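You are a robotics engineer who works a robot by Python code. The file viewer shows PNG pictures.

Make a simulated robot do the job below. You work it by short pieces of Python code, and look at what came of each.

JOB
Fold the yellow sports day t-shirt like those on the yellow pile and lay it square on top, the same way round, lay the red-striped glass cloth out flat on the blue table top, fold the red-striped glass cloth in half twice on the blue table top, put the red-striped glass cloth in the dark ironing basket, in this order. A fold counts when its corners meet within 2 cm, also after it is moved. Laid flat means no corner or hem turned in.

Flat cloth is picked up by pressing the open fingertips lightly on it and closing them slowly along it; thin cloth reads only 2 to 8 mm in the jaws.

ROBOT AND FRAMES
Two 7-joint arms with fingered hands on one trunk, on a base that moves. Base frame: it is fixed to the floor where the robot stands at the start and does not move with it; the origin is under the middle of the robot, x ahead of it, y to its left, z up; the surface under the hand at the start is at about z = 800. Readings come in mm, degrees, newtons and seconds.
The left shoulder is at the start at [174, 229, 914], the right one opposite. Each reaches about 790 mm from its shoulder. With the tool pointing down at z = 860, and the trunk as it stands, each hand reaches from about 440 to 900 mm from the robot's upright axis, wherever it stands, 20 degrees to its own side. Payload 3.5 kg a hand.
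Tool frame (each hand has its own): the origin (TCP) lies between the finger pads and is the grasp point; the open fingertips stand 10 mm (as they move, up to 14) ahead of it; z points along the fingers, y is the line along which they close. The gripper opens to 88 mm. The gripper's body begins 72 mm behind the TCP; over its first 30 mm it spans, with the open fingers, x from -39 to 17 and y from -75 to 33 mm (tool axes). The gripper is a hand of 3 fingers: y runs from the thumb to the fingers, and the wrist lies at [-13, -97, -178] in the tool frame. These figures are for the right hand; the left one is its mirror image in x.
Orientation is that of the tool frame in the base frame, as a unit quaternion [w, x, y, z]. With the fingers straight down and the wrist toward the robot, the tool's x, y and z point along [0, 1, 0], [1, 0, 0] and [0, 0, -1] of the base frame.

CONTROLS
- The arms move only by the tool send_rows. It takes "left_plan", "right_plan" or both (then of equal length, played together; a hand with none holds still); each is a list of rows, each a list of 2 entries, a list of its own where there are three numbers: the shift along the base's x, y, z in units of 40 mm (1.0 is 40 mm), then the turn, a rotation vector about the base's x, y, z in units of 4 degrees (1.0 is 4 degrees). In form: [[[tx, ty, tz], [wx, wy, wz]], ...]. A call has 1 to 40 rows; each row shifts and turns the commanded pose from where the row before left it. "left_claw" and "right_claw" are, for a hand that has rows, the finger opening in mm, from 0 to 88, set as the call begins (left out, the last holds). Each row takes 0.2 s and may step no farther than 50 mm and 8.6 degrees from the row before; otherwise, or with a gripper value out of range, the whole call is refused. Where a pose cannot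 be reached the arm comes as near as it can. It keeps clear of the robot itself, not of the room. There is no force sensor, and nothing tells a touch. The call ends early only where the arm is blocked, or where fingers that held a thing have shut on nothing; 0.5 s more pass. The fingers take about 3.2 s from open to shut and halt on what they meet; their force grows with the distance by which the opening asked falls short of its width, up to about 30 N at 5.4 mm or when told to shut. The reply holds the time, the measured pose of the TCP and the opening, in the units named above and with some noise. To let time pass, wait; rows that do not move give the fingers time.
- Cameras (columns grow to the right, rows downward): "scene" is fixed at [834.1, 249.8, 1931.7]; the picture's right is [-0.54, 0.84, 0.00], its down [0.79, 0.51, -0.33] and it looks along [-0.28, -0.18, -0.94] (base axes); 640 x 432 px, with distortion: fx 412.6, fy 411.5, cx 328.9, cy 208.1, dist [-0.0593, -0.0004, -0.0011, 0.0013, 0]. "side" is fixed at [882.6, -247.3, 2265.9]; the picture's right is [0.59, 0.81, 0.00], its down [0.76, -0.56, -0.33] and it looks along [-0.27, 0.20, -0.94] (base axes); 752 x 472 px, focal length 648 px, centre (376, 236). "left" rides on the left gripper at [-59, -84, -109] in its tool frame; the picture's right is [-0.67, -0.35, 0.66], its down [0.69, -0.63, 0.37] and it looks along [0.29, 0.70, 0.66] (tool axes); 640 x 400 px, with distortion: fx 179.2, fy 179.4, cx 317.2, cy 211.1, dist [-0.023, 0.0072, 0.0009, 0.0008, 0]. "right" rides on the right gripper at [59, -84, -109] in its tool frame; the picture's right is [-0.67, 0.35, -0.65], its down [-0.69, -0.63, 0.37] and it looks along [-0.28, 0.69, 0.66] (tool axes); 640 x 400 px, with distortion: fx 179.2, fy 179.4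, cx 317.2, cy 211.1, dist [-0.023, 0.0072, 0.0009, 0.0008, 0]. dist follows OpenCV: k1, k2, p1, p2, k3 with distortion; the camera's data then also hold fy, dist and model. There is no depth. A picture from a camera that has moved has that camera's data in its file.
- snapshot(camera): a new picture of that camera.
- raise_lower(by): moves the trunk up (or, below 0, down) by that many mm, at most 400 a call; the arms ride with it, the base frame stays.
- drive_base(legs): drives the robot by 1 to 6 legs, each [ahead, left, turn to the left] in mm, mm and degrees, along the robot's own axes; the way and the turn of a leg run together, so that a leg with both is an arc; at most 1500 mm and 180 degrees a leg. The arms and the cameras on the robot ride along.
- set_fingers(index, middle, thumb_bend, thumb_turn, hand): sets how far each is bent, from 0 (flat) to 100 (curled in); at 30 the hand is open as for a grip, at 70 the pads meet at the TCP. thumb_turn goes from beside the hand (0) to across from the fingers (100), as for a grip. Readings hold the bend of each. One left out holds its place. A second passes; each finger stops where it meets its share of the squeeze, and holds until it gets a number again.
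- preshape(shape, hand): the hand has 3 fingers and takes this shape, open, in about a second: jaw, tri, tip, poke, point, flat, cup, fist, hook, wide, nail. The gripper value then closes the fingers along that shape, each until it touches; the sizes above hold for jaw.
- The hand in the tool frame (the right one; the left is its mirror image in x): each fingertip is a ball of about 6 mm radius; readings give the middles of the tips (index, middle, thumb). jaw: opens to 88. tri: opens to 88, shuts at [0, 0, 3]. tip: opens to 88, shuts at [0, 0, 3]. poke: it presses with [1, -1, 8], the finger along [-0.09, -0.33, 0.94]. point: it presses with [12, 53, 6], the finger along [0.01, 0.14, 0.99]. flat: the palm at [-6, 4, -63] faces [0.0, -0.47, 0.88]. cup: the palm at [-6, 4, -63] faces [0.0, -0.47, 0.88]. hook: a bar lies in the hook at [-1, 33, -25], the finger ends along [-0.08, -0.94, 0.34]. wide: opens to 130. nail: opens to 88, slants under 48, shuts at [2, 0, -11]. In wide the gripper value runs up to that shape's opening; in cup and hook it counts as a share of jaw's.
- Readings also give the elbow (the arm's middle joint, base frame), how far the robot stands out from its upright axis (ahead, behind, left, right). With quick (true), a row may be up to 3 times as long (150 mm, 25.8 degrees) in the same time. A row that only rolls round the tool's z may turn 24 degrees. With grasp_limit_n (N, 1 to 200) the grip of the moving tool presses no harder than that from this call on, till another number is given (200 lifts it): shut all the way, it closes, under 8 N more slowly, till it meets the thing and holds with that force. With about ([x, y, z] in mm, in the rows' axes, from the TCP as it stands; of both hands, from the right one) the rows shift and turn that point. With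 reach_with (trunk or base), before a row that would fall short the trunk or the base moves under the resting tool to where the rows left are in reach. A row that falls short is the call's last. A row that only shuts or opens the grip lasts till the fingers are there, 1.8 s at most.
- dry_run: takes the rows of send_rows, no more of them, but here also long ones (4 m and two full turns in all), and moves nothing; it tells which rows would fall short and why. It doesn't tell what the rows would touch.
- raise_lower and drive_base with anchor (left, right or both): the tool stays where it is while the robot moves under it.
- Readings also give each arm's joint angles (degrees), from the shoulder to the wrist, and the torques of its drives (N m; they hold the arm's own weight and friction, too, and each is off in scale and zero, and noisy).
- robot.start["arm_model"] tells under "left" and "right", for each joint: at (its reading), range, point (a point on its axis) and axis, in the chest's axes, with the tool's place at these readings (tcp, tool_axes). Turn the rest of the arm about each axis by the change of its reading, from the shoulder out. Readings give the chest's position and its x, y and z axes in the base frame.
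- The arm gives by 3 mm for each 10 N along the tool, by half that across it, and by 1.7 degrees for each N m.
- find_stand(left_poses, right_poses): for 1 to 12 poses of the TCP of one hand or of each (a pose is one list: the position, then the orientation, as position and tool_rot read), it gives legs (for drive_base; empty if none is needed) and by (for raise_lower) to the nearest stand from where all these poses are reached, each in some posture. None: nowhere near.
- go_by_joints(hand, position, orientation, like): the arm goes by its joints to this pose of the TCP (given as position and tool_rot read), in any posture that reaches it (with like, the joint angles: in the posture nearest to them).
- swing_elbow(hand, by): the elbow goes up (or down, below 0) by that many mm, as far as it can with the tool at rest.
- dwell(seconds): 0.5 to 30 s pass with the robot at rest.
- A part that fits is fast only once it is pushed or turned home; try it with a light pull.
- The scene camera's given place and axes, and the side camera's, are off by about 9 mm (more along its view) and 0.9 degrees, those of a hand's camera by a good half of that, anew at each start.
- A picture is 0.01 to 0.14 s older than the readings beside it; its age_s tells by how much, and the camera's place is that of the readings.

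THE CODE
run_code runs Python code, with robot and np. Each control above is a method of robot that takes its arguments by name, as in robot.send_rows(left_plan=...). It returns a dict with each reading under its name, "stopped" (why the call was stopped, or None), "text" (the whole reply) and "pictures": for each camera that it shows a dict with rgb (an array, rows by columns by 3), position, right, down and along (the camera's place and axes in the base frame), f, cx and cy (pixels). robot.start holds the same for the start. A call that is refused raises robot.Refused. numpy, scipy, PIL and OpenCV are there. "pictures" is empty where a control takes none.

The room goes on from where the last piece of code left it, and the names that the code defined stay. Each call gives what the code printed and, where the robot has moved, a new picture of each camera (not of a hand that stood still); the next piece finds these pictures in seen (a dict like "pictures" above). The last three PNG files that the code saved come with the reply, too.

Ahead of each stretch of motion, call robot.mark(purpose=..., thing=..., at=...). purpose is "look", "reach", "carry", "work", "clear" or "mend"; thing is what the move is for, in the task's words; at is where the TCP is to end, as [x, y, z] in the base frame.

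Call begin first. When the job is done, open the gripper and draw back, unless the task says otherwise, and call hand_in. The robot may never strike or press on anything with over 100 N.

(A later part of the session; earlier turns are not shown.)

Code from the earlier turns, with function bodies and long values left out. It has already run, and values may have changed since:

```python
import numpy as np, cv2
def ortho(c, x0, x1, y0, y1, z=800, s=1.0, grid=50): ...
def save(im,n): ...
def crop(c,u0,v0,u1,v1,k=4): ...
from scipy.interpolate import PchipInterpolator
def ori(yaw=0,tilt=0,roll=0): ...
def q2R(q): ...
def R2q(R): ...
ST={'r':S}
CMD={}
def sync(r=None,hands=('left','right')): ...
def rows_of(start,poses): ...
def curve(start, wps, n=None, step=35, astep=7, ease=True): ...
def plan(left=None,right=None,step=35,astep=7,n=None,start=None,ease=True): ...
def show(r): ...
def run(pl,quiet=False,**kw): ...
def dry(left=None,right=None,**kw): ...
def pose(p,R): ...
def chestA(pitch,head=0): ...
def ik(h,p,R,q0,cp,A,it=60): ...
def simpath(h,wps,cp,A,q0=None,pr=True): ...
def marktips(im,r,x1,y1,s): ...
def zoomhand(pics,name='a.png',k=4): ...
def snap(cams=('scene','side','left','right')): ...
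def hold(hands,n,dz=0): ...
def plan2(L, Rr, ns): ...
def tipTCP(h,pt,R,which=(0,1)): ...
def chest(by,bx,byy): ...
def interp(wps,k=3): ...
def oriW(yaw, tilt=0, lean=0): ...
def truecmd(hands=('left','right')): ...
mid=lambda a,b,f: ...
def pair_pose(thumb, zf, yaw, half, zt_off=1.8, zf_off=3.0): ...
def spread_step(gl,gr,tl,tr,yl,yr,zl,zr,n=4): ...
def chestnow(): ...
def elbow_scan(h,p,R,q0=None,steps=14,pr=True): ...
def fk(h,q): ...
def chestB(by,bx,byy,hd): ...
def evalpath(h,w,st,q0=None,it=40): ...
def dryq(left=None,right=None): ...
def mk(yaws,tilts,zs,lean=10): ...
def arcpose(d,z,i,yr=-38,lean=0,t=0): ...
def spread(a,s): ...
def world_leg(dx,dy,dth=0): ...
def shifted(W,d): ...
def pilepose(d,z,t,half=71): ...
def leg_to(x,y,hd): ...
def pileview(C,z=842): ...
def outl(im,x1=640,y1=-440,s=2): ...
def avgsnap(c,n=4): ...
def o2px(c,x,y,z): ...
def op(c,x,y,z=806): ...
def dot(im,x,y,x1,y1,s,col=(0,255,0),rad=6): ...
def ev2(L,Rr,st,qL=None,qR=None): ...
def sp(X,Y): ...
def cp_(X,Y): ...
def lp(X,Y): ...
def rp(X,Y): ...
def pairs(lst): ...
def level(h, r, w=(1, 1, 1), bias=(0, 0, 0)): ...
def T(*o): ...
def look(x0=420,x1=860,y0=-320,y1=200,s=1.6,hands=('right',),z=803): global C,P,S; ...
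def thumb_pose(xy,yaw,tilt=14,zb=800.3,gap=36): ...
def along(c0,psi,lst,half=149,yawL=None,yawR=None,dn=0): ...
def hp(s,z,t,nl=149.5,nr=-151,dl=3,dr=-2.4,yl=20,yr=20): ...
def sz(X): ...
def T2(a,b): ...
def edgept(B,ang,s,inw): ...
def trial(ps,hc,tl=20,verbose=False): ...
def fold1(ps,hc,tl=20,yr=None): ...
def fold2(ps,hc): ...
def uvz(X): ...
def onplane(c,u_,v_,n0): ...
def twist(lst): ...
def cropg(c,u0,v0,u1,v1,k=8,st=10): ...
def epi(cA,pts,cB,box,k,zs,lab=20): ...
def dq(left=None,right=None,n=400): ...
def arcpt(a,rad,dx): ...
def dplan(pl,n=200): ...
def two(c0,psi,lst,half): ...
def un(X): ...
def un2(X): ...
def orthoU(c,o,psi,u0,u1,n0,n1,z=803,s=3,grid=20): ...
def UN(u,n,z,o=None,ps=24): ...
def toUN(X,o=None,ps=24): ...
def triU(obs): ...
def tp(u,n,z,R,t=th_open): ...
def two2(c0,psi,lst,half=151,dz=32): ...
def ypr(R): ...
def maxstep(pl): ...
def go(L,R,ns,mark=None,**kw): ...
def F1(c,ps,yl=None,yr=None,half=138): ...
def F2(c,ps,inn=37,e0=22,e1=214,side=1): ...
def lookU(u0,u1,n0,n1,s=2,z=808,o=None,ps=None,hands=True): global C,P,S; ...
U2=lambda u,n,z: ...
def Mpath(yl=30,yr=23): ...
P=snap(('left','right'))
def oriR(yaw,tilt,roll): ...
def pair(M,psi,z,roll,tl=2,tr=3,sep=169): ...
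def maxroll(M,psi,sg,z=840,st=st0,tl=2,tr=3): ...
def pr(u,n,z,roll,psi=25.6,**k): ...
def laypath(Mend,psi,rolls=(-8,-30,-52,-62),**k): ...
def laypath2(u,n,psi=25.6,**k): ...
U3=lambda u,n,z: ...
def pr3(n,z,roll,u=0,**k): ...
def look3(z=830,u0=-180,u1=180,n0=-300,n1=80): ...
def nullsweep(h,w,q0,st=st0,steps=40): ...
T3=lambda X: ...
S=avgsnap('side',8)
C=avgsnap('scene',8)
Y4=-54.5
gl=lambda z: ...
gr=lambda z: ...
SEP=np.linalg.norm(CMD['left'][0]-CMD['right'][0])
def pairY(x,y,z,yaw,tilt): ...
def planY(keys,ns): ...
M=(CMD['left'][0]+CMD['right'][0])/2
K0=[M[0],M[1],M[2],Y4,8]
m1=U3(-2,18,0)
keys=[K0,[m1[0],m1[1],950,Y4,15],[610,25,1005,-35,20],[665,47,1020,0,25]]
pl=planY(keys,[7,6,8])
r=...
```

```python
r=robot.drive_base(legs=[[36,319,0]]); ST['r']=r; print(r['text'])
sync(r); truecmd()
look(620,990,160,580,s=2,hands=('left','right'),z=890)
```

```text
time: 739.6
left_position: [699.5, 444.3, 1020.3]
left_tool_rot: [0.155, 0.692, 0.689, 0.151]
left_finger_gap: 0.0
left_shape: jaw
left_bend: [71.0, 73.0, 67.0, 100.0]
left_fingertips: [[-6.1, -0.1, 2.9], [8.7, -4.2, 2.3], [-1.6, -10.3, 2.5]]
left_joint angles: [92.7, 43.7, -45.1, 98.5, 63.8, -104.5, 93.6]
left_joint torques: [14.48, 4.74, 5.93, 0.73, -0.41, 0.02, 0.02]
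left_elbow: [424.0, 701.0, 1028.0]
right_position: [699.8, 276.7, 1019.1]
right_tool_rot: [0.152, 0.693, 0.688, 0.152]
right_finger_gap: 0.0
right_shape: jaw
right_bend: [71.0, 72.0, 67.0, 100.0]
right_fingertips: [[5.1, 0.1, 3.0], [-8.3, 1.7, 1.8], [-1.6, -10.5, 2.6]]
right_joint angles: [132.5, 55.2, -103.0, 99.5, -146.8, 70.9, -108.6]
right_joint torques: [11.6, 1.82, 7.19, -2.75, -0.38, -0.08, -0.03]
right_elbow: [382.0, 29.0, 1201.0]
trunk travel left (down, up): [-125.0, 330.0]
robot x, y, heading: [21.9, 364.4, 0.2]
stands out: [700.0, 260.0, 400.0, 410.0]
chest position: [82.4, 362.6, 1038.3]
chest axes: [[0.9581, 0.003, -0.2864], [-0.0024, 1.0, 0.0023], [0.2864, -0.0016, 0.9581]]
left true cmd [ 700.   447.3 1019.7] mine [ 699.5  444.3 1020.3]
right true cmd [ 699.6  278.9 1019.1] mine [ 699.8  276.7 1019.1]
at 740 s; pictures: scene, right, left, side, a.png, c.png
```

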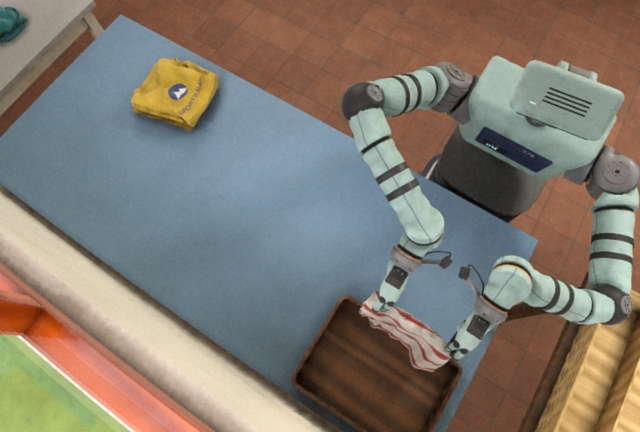

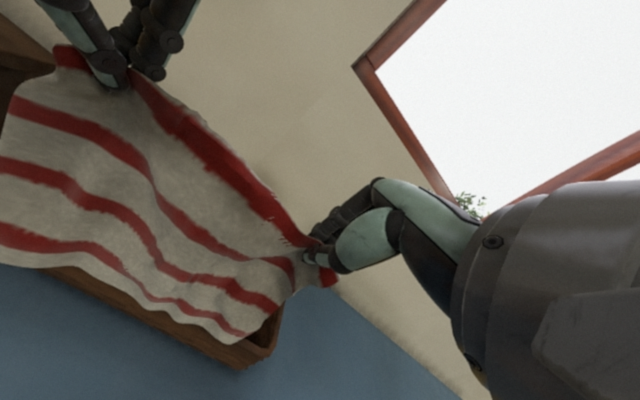

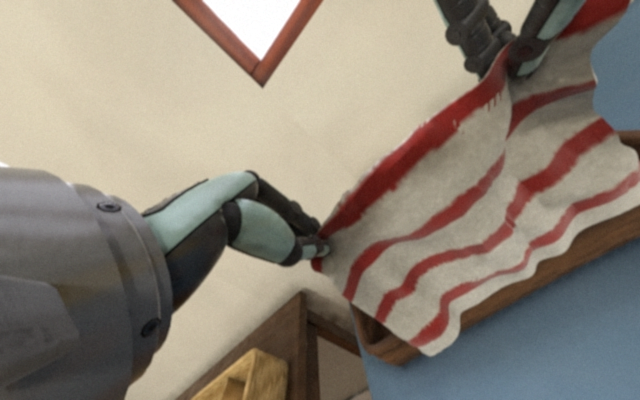

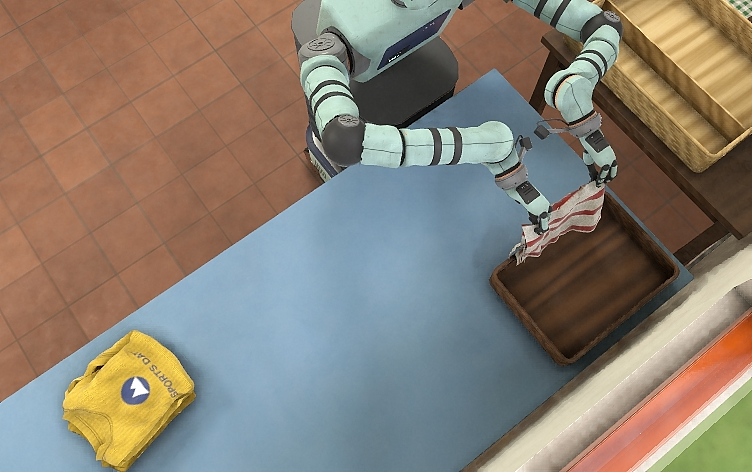

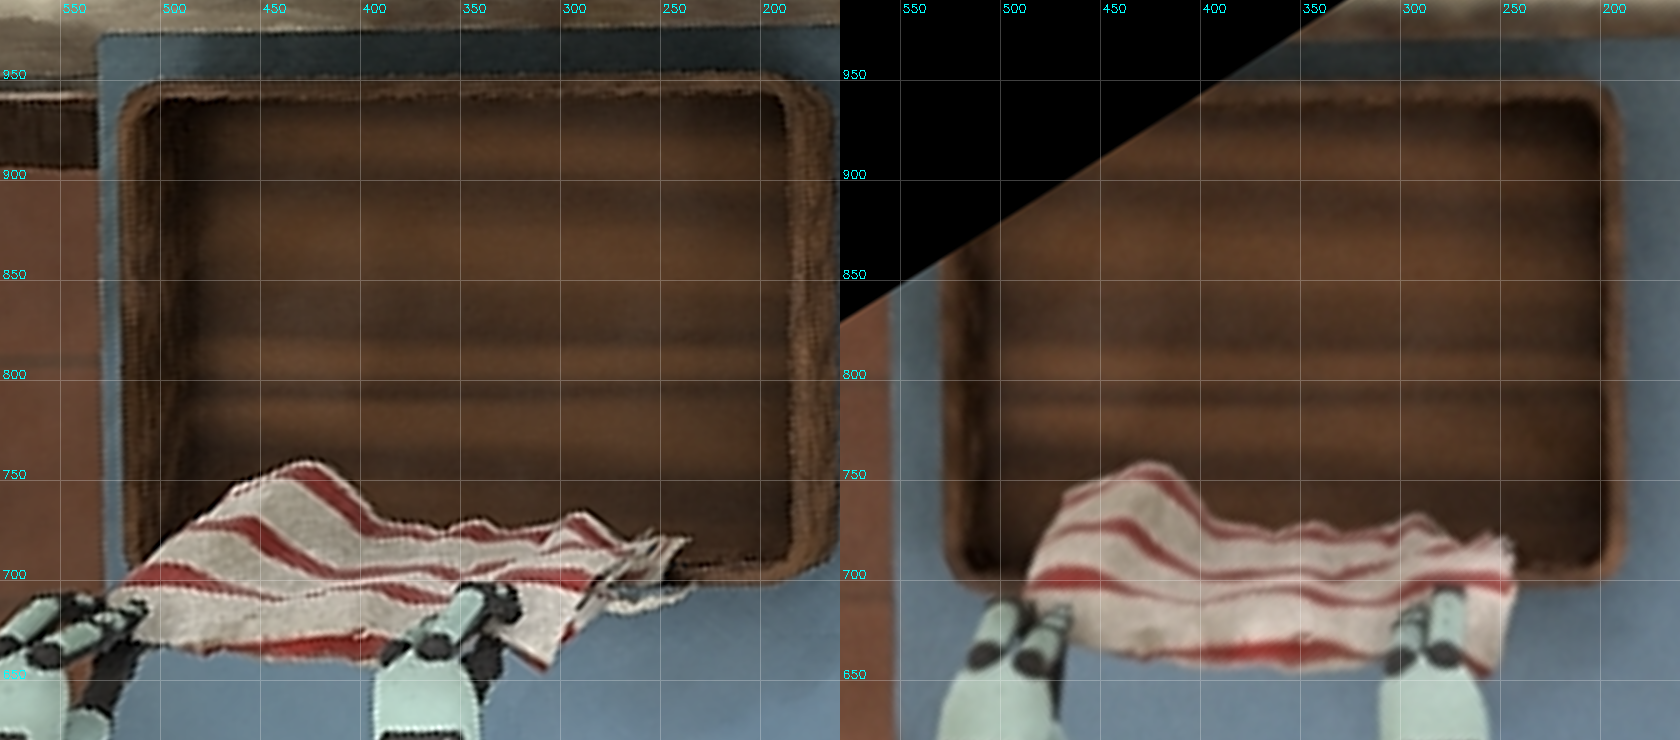

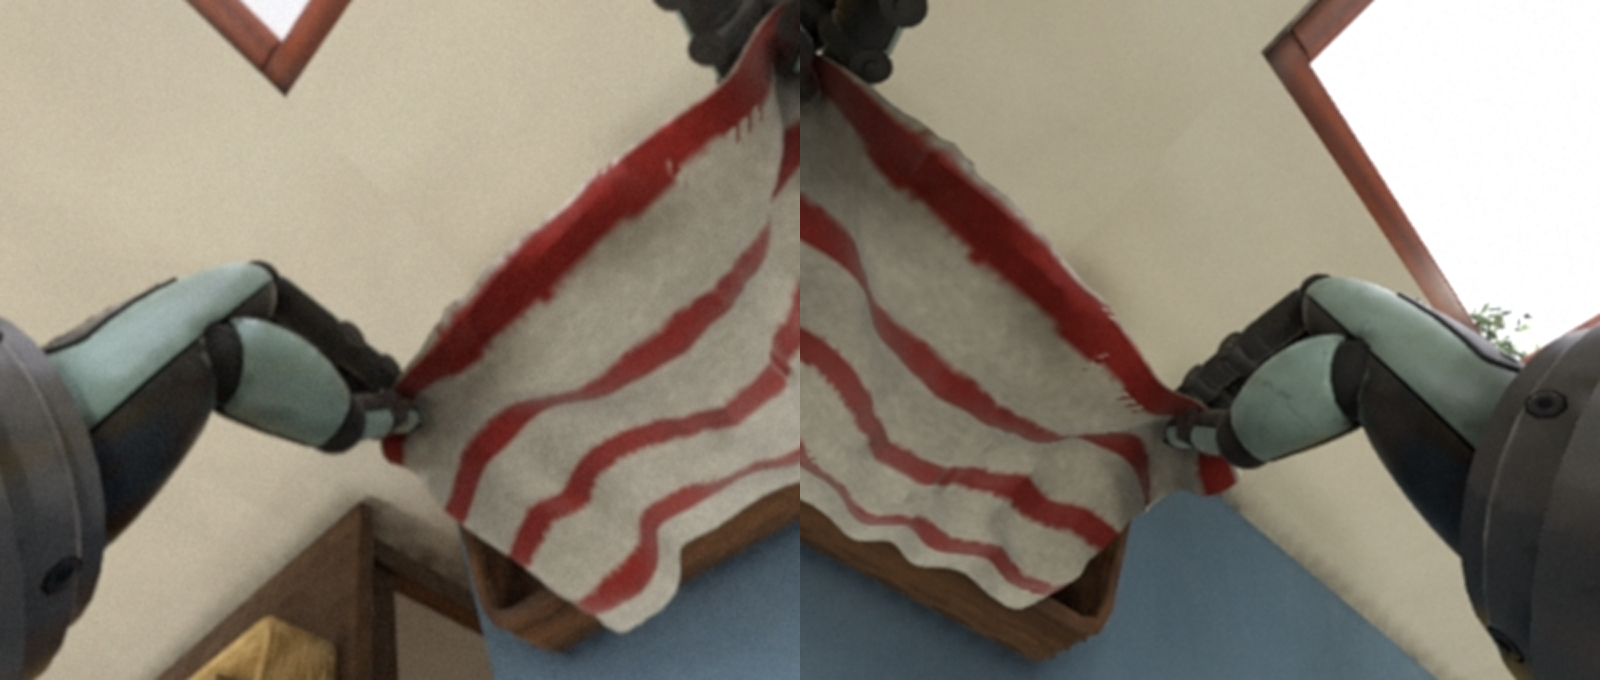

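```python
save(crop(S,500,200,580,275,12),'c.png')
M=(CMD['left'][0]+CMD['right'][0])/2; K0=[M[0],M[1],M[2],0.0,25]; print(K0, ypr(CMD['left'][1]), ypr(CMD['right'][1]))
pl=planY([K0,[810,366,1035,3,27]],[7]); print(maxstep(pl),dplan(pl))
for by in (60,40,20):
    st=(by,22,364.4,0.2); row=[]
    ks=[[810,366,965,3,27],[886,366,955,8,28],[886,366,935,8,28],[850,366,920,6,25],[790,366,880,3,15],[746,366,835,0,5]]
    for i,h in enumerate(('left','right')):
        q=None; o=[]
        for k in ks:
            e,q=evalpath(h,[pairY(*k)[i]],st,q0=q); cp,A_=chestB(*st); o.append((e[0],round(q[3]),round((cp+A_@fk(h,q)[3][3])[2])))
        print(by,h,o)
```

```text
[np.float64(699.7994891228203), np.float64(363.1263421462616), np.float64(1019.4212757809905), 0.0, 25] [-0.2 25.  -0.3] [-0.4 24.8  0.1]
(np.float64(16.8), np.float64(0.9)) every row is in reach
60 left [(0, 75, 969), (0, 44, 991), (0, 46, 978), (0, 61, 957), (0, 75, 931), (0, 80, 916)]
60 right [(0, 74, 1104), (0, 34, 1048), (0, 36, 1044), (0, 57, 1074), (0, 74, 1090), (0, 81, 1085)]
40 left [(0, 77, 954), (0, 48, 974), (0, 50, 961), (0, 64, 940), (0, 78, 916), (0, 83, 902)]
40 right [(0, 76, 1089), (0, 39, 1041), (0, 42, 1038), (0, 60, 1063), (0, 77, 1076), (0, 84, 1071)]
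20 left [(0, 78, 940), (0, 51, 958), (0, 53, 944), (0, 67, 924), (0, 80, 901), (0, 85, 890)]
20 right [(0, 77, 1074), (0, 43, 1031), (0, 46, 1028), (0, 63, 1050), (0, 79, 1061), (0, 86, 1054)]
at 740 s; pictures: scene, side, c.png
```

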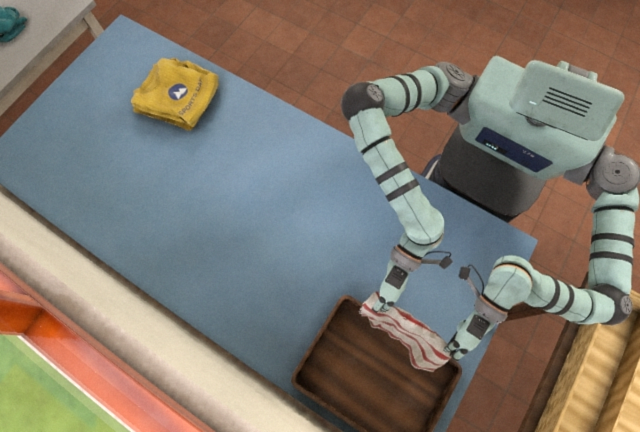

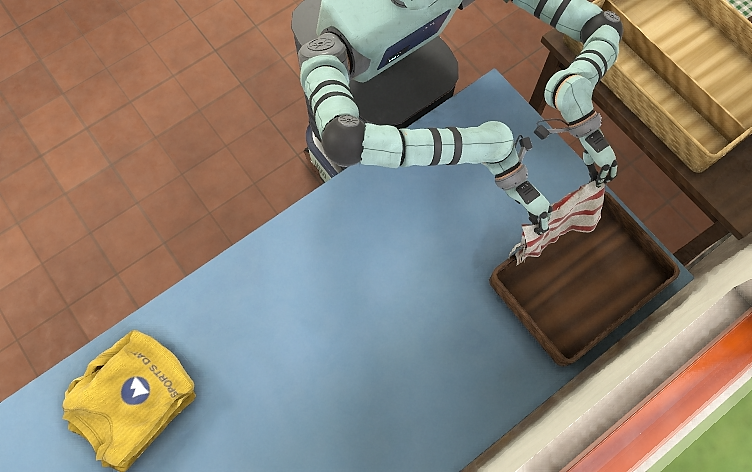

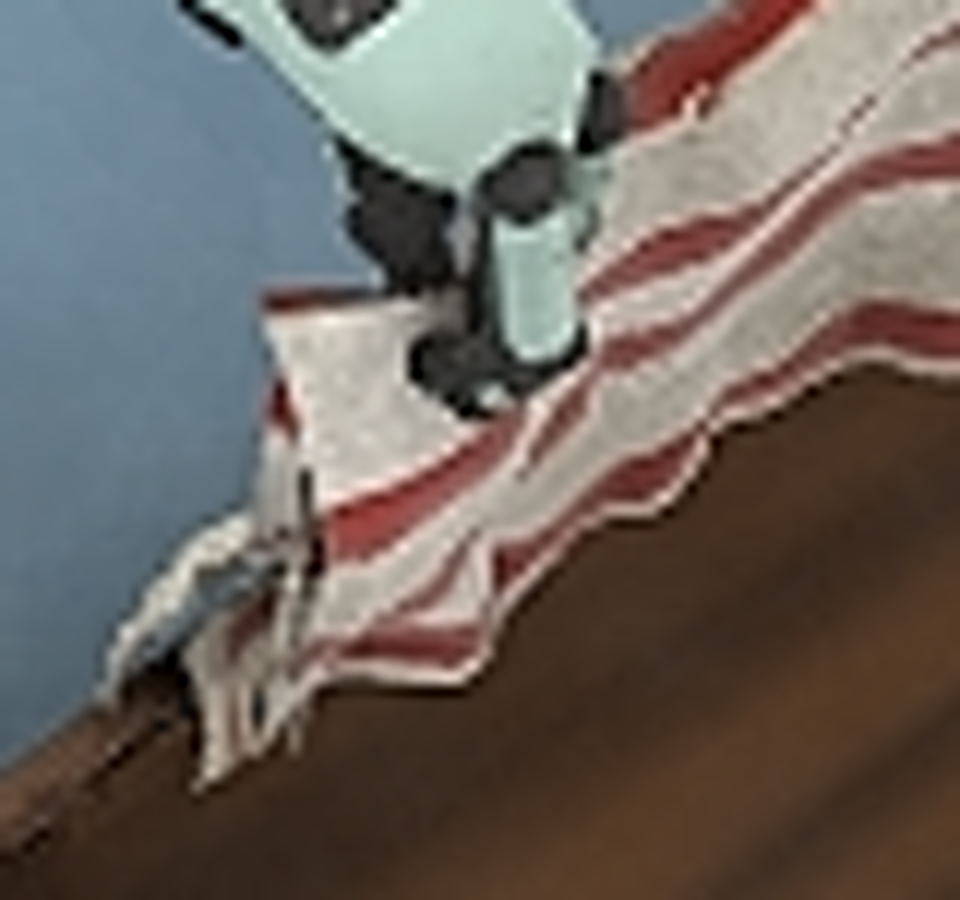

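```python
for z in (800,880):
    save(np.hstack([ortho(c_,250,950,640,960,z=z,s=1.3) for c_ in (S,C)]),'a.png' if z==800 else 'b.png')
st=(60,22,364.4,0.2); q=None
for k in ks:
    e,q=evalpath('left',[pairY(*k)[0]],st,q0=q); cp,A_=chestB(*st); print((cp+A_@fk('left',q)[3][3]).round())
```

```text
[467. 656. 969.]
[472. 588. 991.]
[473. 592. 978.]
[471. 626. 957.]
[464. 656. 931.]
[458. 671. 916.]
at 740 s; pictures: a.png, b.png
```

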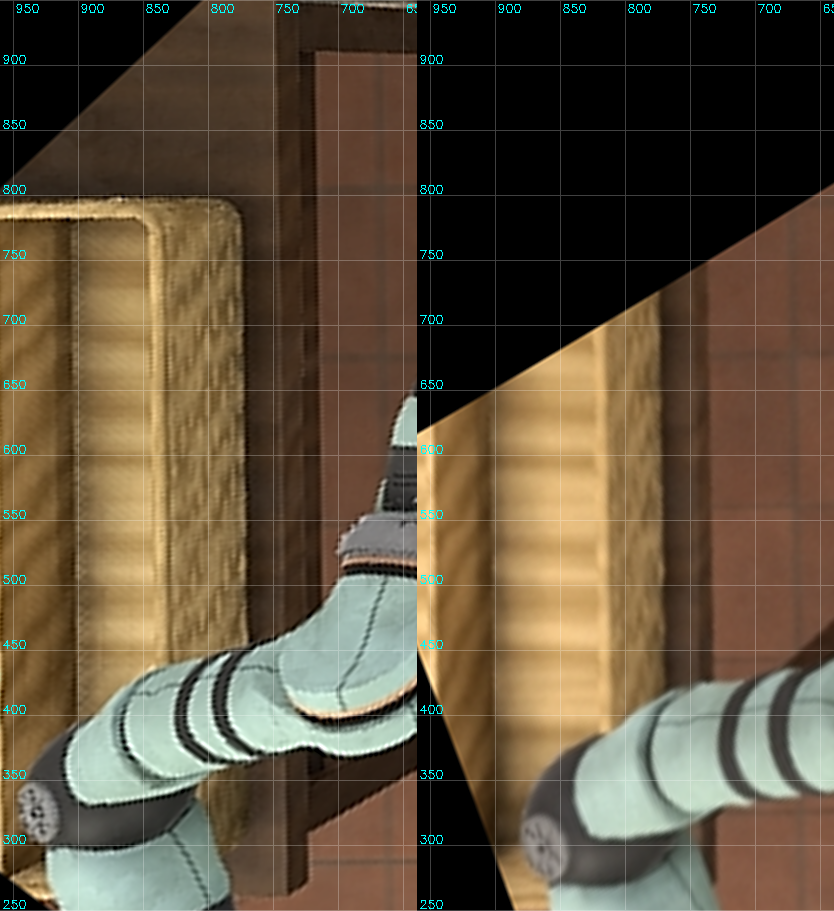

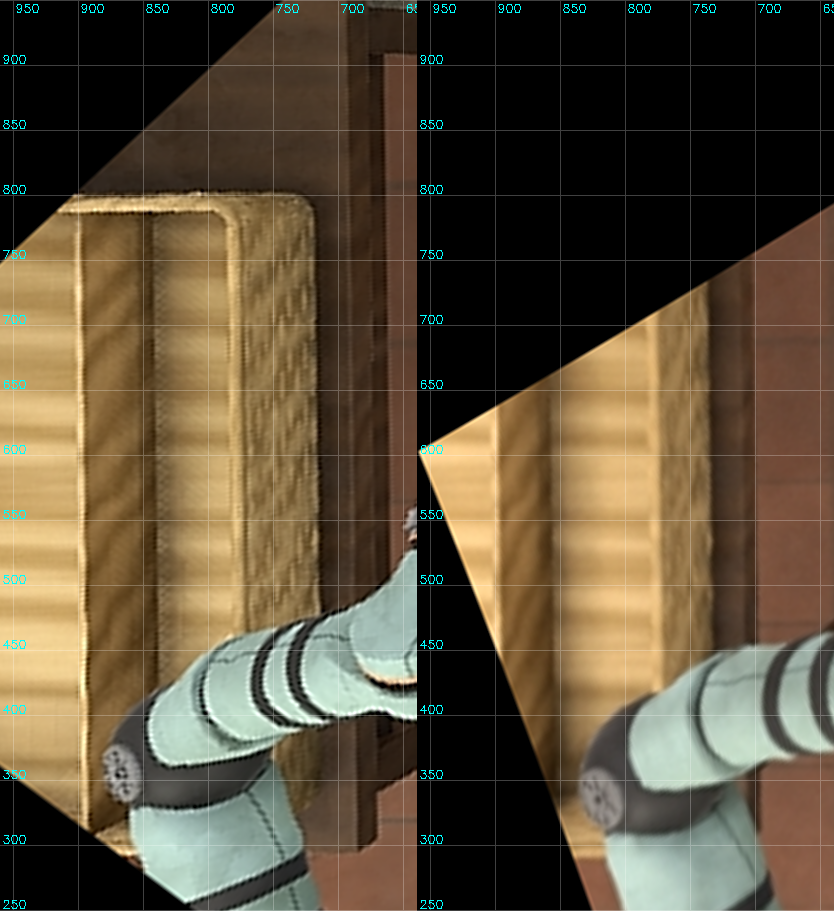

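```python
pl=planY([K0,[805,366,1028,3,27]],[6])
r=run(pl)
r=robot.raise_lower(by=-60); ST['r']=r; show(r)
sync(r); truecmd()
M=(CMD['left'][0]+CMD['right'][0])/2; K0=[M[0],M[1],M[2],3.0,27]; print(K0, ypr(CMD['left'][1]), ypr(CMD['right'][1]),np.linalg.norm(CMD['left'][0]-CMD['right'][0]))
pl=planY([K0,[880,366,957,8,28]],[8]); t=dplan(pl); print(maxstep(pl),t)
if 'every row' in t:
    r=run(pl); KY=[880,366,957,8,28]
look(680,990,160,580,s=2,hands=('left','right'),z=825)
```

```text
t 742.4 stopped: None base [21.9, 364.4, 0.2] chest [83.0, 365.0, 1038.2]
  left [799.9, 449.4, 1028.1] cmd [ 800.6  449.5 1028. ] gap 0.0 tips [[-6.1, -0.1, 2.9], [8.7, -4.2, 2.3], [-1.6, -10.3, 2.5]] J [99.4, 34.7, -47.3, 68.7, 52.0, -84.6, 77.8] T [16.73, 4.82, 5.07, 1.46, -0.35, 0.11, 0.05]
  right [810.0, 283.5, 1028.2] cmd [ 809.4  282.5 1028. ] gap 0.0 tips [[5.1, 0.1, 3.0], [-8.3, 1.7, 1.8], [-1.6, -10.5, 2.6]] J [124.6, 43.3, -98.8, 66.7, -135.3, 52.9, -123.5] T [13.49, 2.96, 6.21, -2.45, -0.32, -0.26, 0.03]
t 743.9 stopped: None base [22.0, 364.4, 0.2] chest [114.5, 364.6, 965.6]
  left [799.0, 449.2, 970.5] cmd [ 800.6  449.5 1028. ] gap 0.0 tips [[-5.8, 0.7, 3.7], [8.7, -4.2, 2.3], [-1.6, -10.3, 2.5]] J [94.2, 19.7, -13.6, 78.0, 34.7, -102.9, 63.7] T [16.12, 3.76, 2.79, 2.82, -0.29, 0.21, 0.1]
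  right [807.7, 283.1, 970.8] cmd [ 809.4  282.5 1028. ] gap 0.0 tips [[5.1, 0.1, 3.0], [-8.3, 1.7, 1.8], [-1.6, -10.5, 2.6]] J [134.5, 50.4, -99.4, 77.9, -139.0, 58.6, -120.9] T [12.32, 2.21, 6.46, -2.8, -0.37, -0.29, 0.08]
left true cmd [800.2 449.7 968.6] mine [799.  449.2 970.5]
right true cmd [809.7 283.  967.5] mine [807.7 283.1 970.8]
[np.float64(804.9196224499055), np.float64(366.37596740788683), np.float64(968.0730791305475), 3.0, 27] [ 3.3 27.1 -0.3] [ 3.2 27.3  0.1] 167.01316092090383
(np.float64(10.4), np.float64(0.6)) every row is in reach
t 747.0 stopped: None base [21.9, 364.4, 0.2] chest [115.5, 364.8, 965.3]
  left [868.5, 448.8, 956.4] cmd [868.4 448.8 957. ] gap 0.0 tips [[-5.8, 0.7, 3.7], [8.7, -4.2, 2.3], [-1.6, -10.3, 2.5]] J [103.9, 18.7, -19.5, 51.1, 25.5, -82.4, 61.6] T [18.16, 4.43, 2.58, 3.4, -0.28, 0.29, 0.04]
  right [891.5, 283.7, 957.2] cmd [891.6 283.2 957. ] gap 0.0 tips [[5.1, 0.1, 3.0], [-8.3, 1.7, 1.8], [-1.6, -10.5, 2.6]] J [126.2, 36.4, -93.2, 43.4, -119.9, 42.5, -145.6] T [14.62, 3.64, 4.56, -1.89, -0.23, -0.33, 0.04]
at 747 s; pictures: scene, right, left, side, a.png, c.png
```

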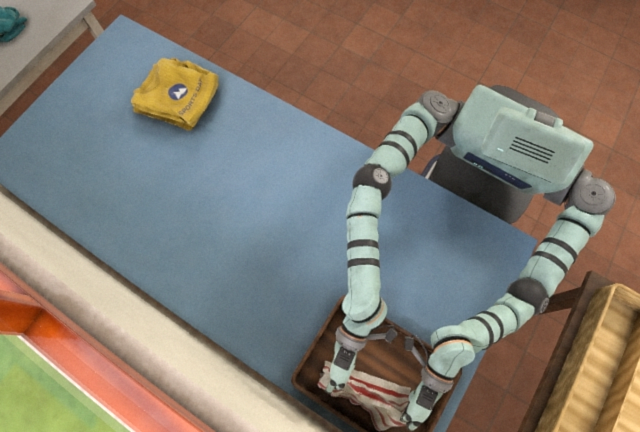

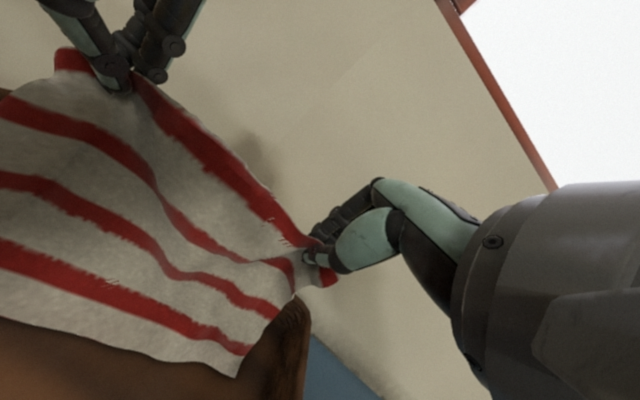

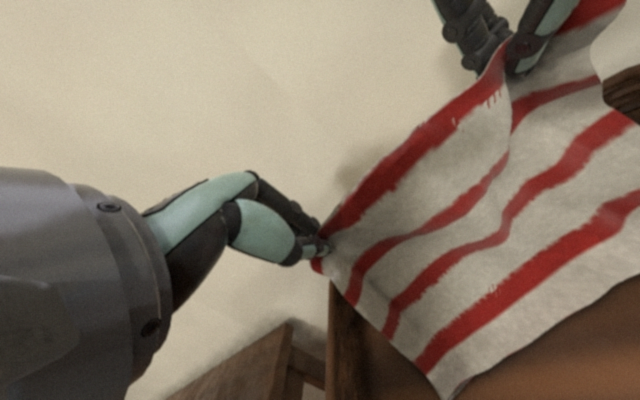

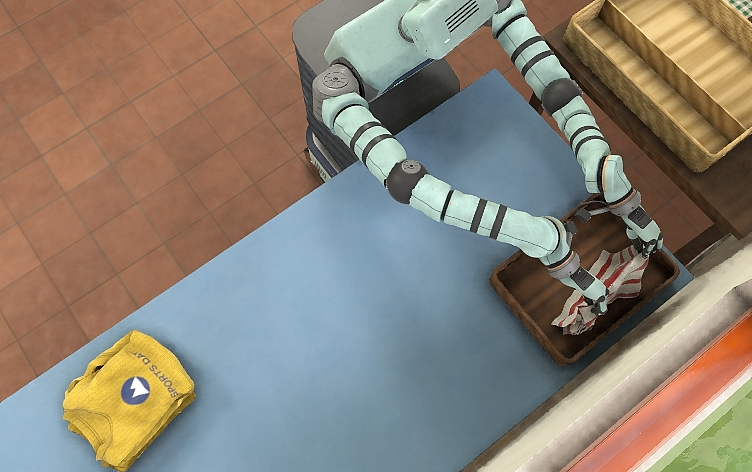

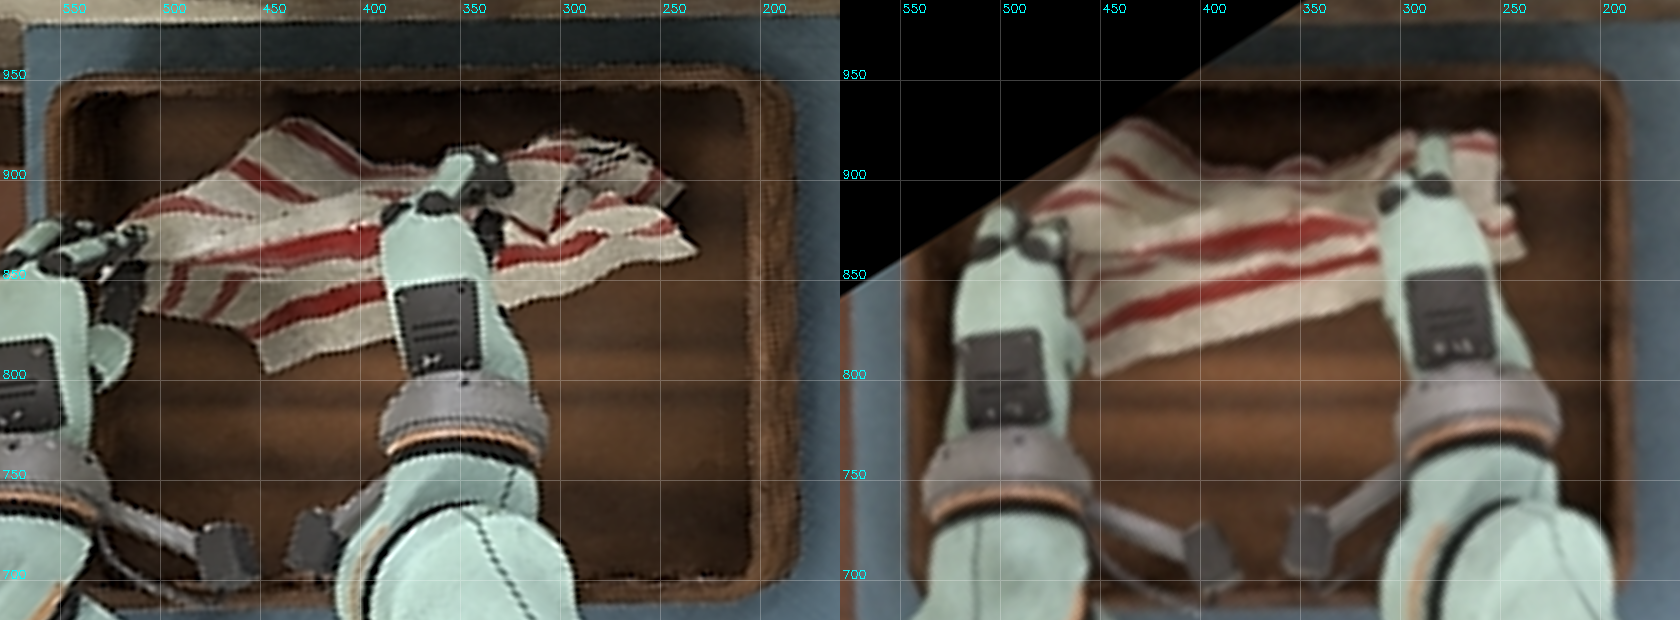

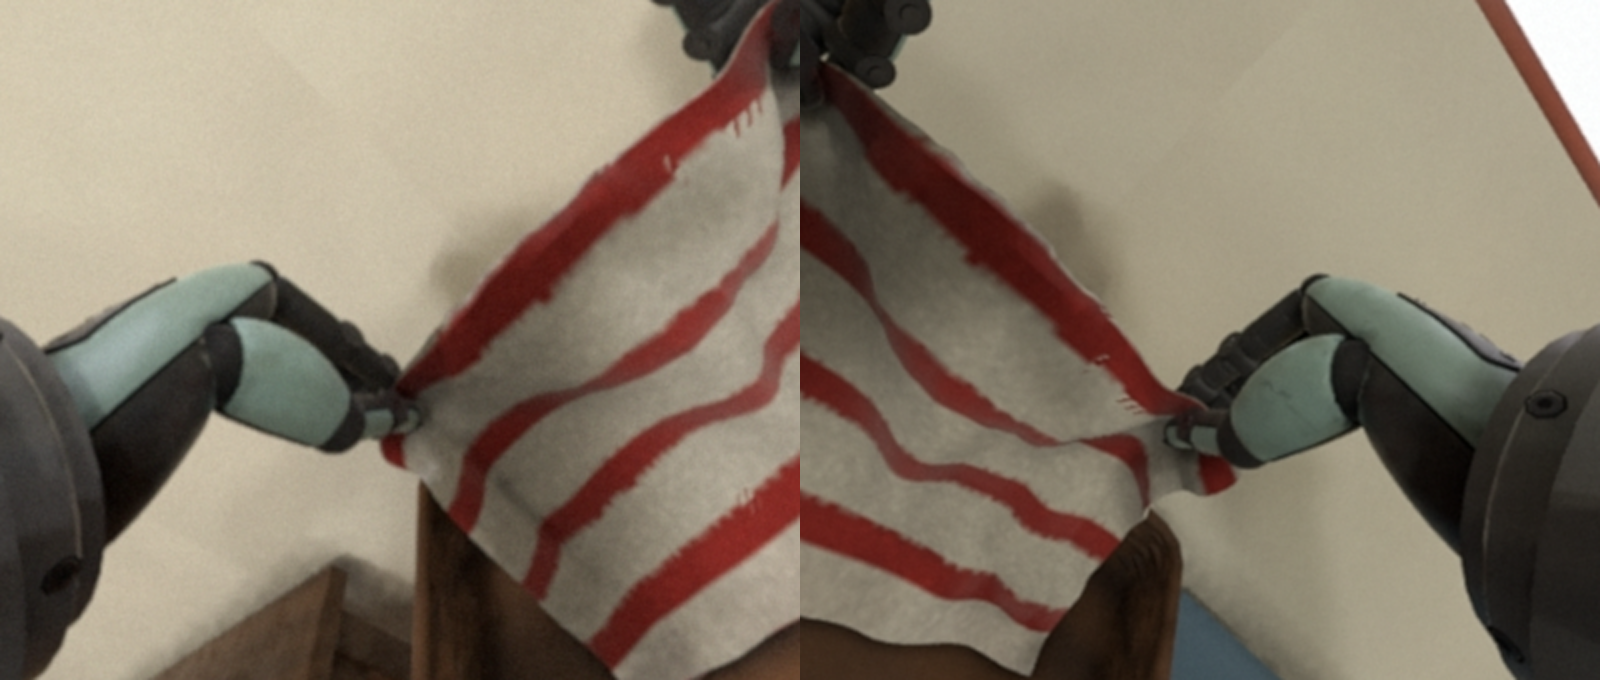

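```python
robot.mark(purpose='mend',thing='red-striped glass cloth',at=[868,449,987])
k=[882,366,987,7,28]
pl=planY([KY,k],[4]); t=dplan(pl); print(maxstep(pl),t)
if 'every row' in t:
    r=run(pl); KY=k
S=avgsnap('side',4)
look(780,990,160,580,s=2,hands=('left','right'),z=840)
```

```text
(np.float64(7.5), np.float64(0.3)) every row is in reach
t 748.6 stopped: None base [21.9, 364.4, 0.2] chest [115.5, 364.8, 965.3]
  left [872.0, 448.6, 985.7] cmd [871.8 449.  987. ] gap 0.0 tips [[-5.8, 0.7, 3.7], [8.7, -4.2, 2.3], [-1.6, -10.3, 2.5]] J [108.7, 18.8, -18.5, 46.0, 27.2, -81.2, 58.2] T [17.78, 4.89, 2.25, 3.96, -0.26, 0.27, 0.07]
  right [892.2, 283.1, 986.9] cmd [892.2 283.  987. ] gap 0.0 tips [[5.1, 0.1, 3.0], [-8.3, 1.7, 1.8], [-1.6, -10.5, 2.6]] J [128.5, 34.4, -92.1, 37.8, -115.9, 45.6, -152.4] T [14.62, 3.13, 4.14, -1.75, -0.25, -0.47, 0.07]
at 750 s; pictures: scene, right, left, side, a.png, c.png
```

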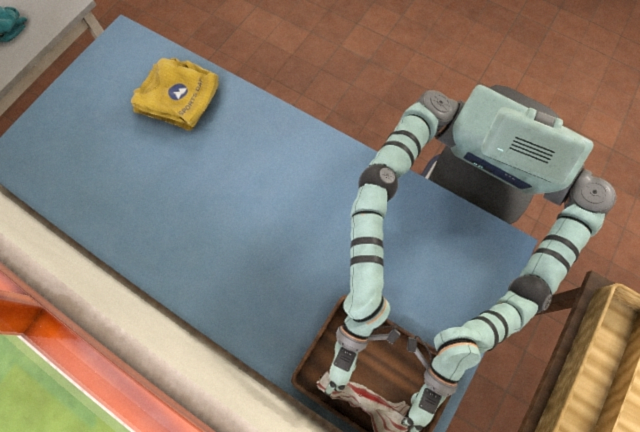

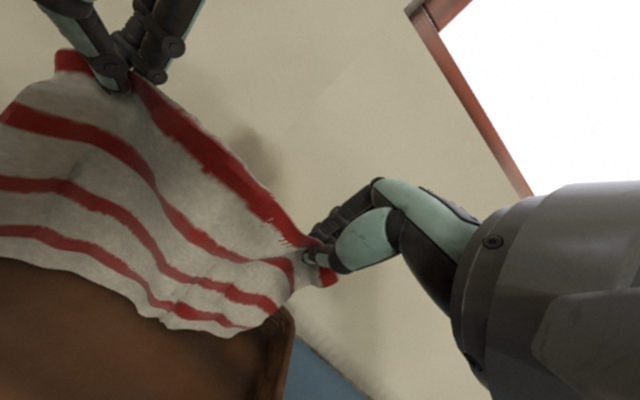

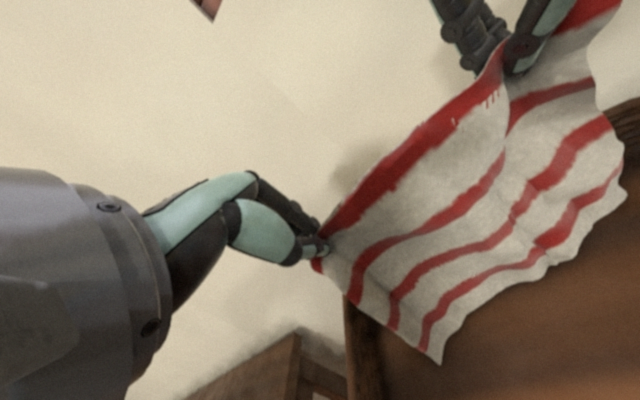

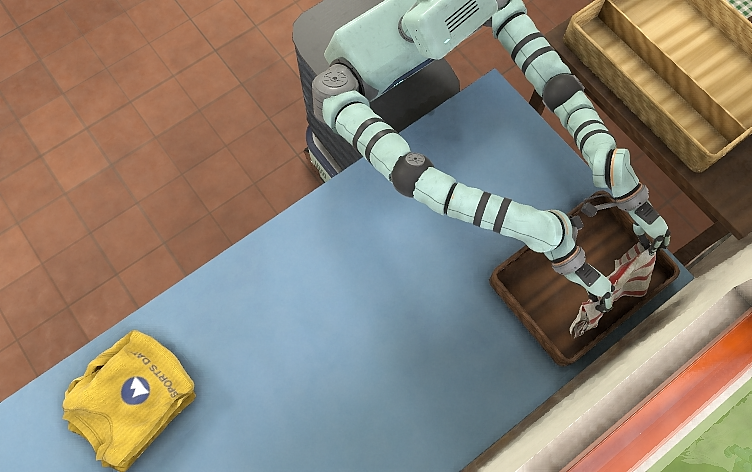

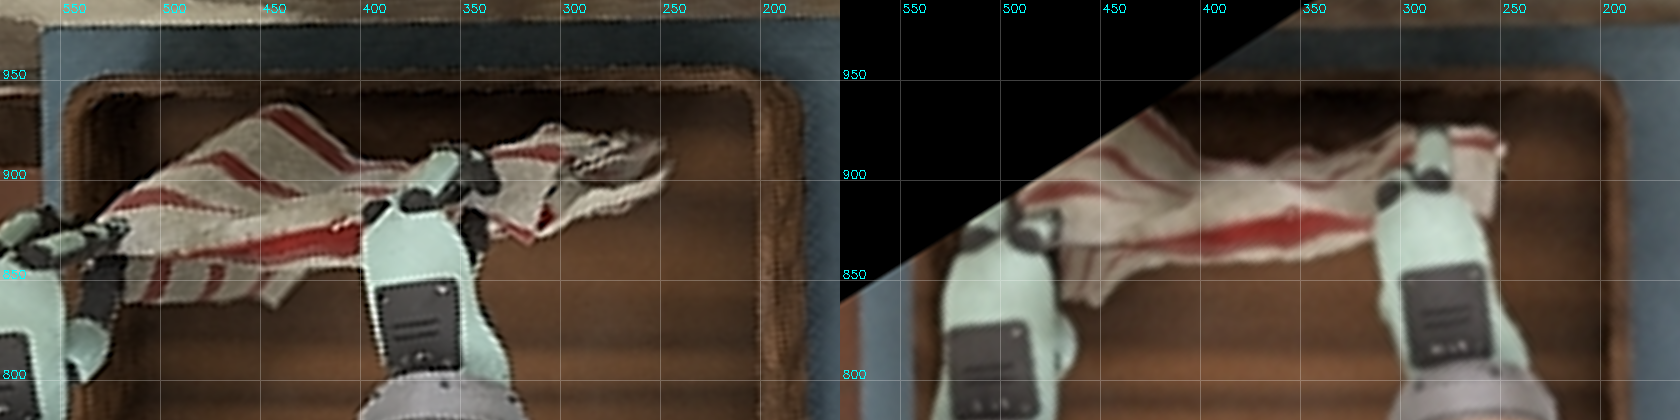

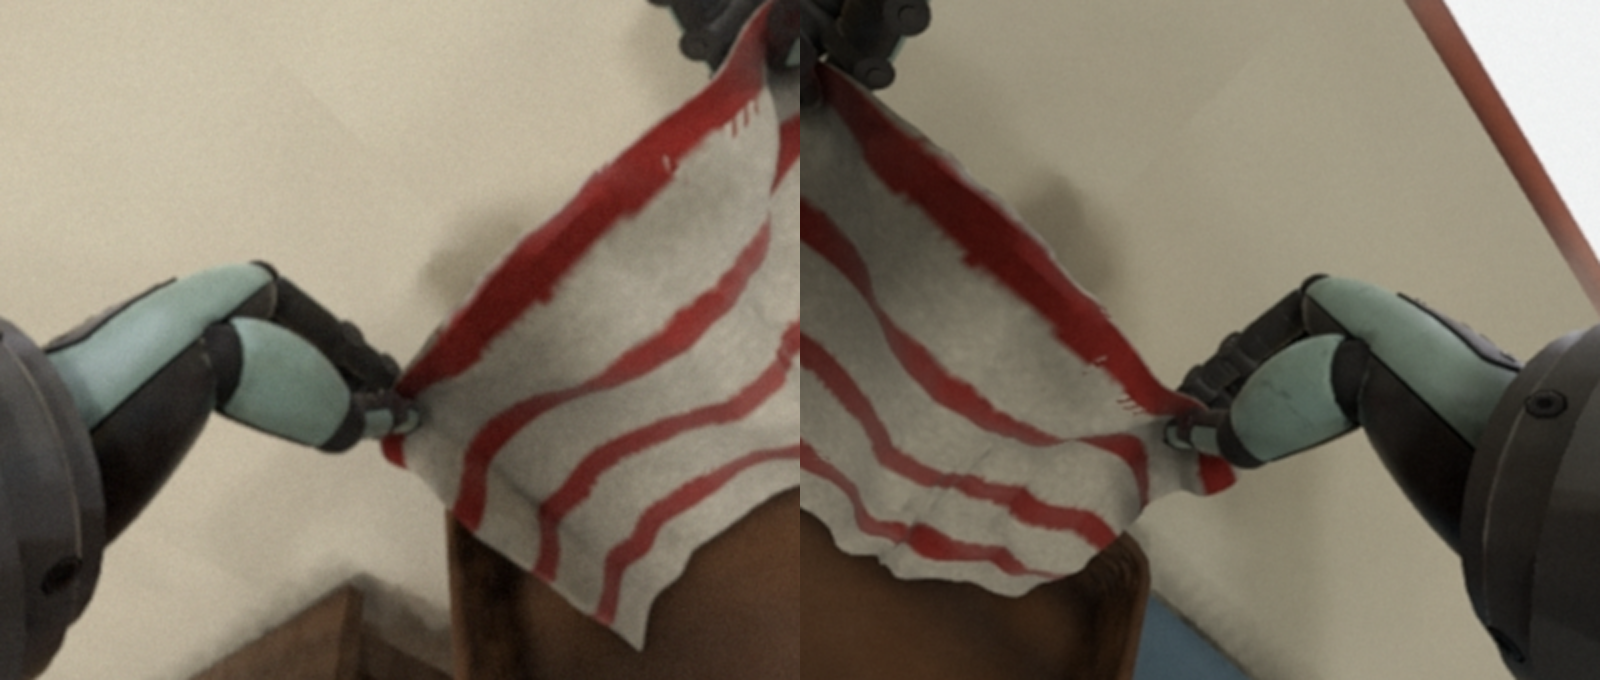

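```python
keys=[KY,[868,366,968,6,28],[775,366,958,2,28]]
pl=planY(keys,[3,8]); t=dplan(pl); print(maxstep(pl),t)
if 'every row' in t:
    r=run(pl); KY=keys[-1]
S=avgsnap('side',2)
look(690,990,160,580,s=2,hands=('left','right'),z=815)
```

```text
(np.float64(17.0), np.float64(0.6)) every row is in reach
t 753.5 stopped: None base [21.9, 364.4, 0.2] chest [114.1, 364.9, 966.3]
  left [771.2, 450.1, 957.0] cmd [772.1 449.6 958. ] gap 0.0 tips [[-5.8, 0.7, 3.7], [8.7, -4.2, 2.3], [-1.6, -10.3, 2.5]] J [88.7, 18.6, -12.3, 87.8, 35.4, -108.2, 64.8] T [15.35, 2.11, 2.75, 2.84, -0.25, 0.24, 0.04]
  right [777.6, 282.6, 958.8] cmd [777.9 282.4 958. ] gap 0.0 tips [[5.1, 0.1, 3.0], [-8.3, 1.7, 1.8], [-1.6, -10.5, 2.6]] J [136.4, 53.4, -102.0, 88.0, -144.6, 63.3, -113.8] T [11.7, 2.01, 7.14, -2.92, -0.36, -0.25, 0.0]
at 754 s; pictures: scene, right, left, side, a.png, c.png
```

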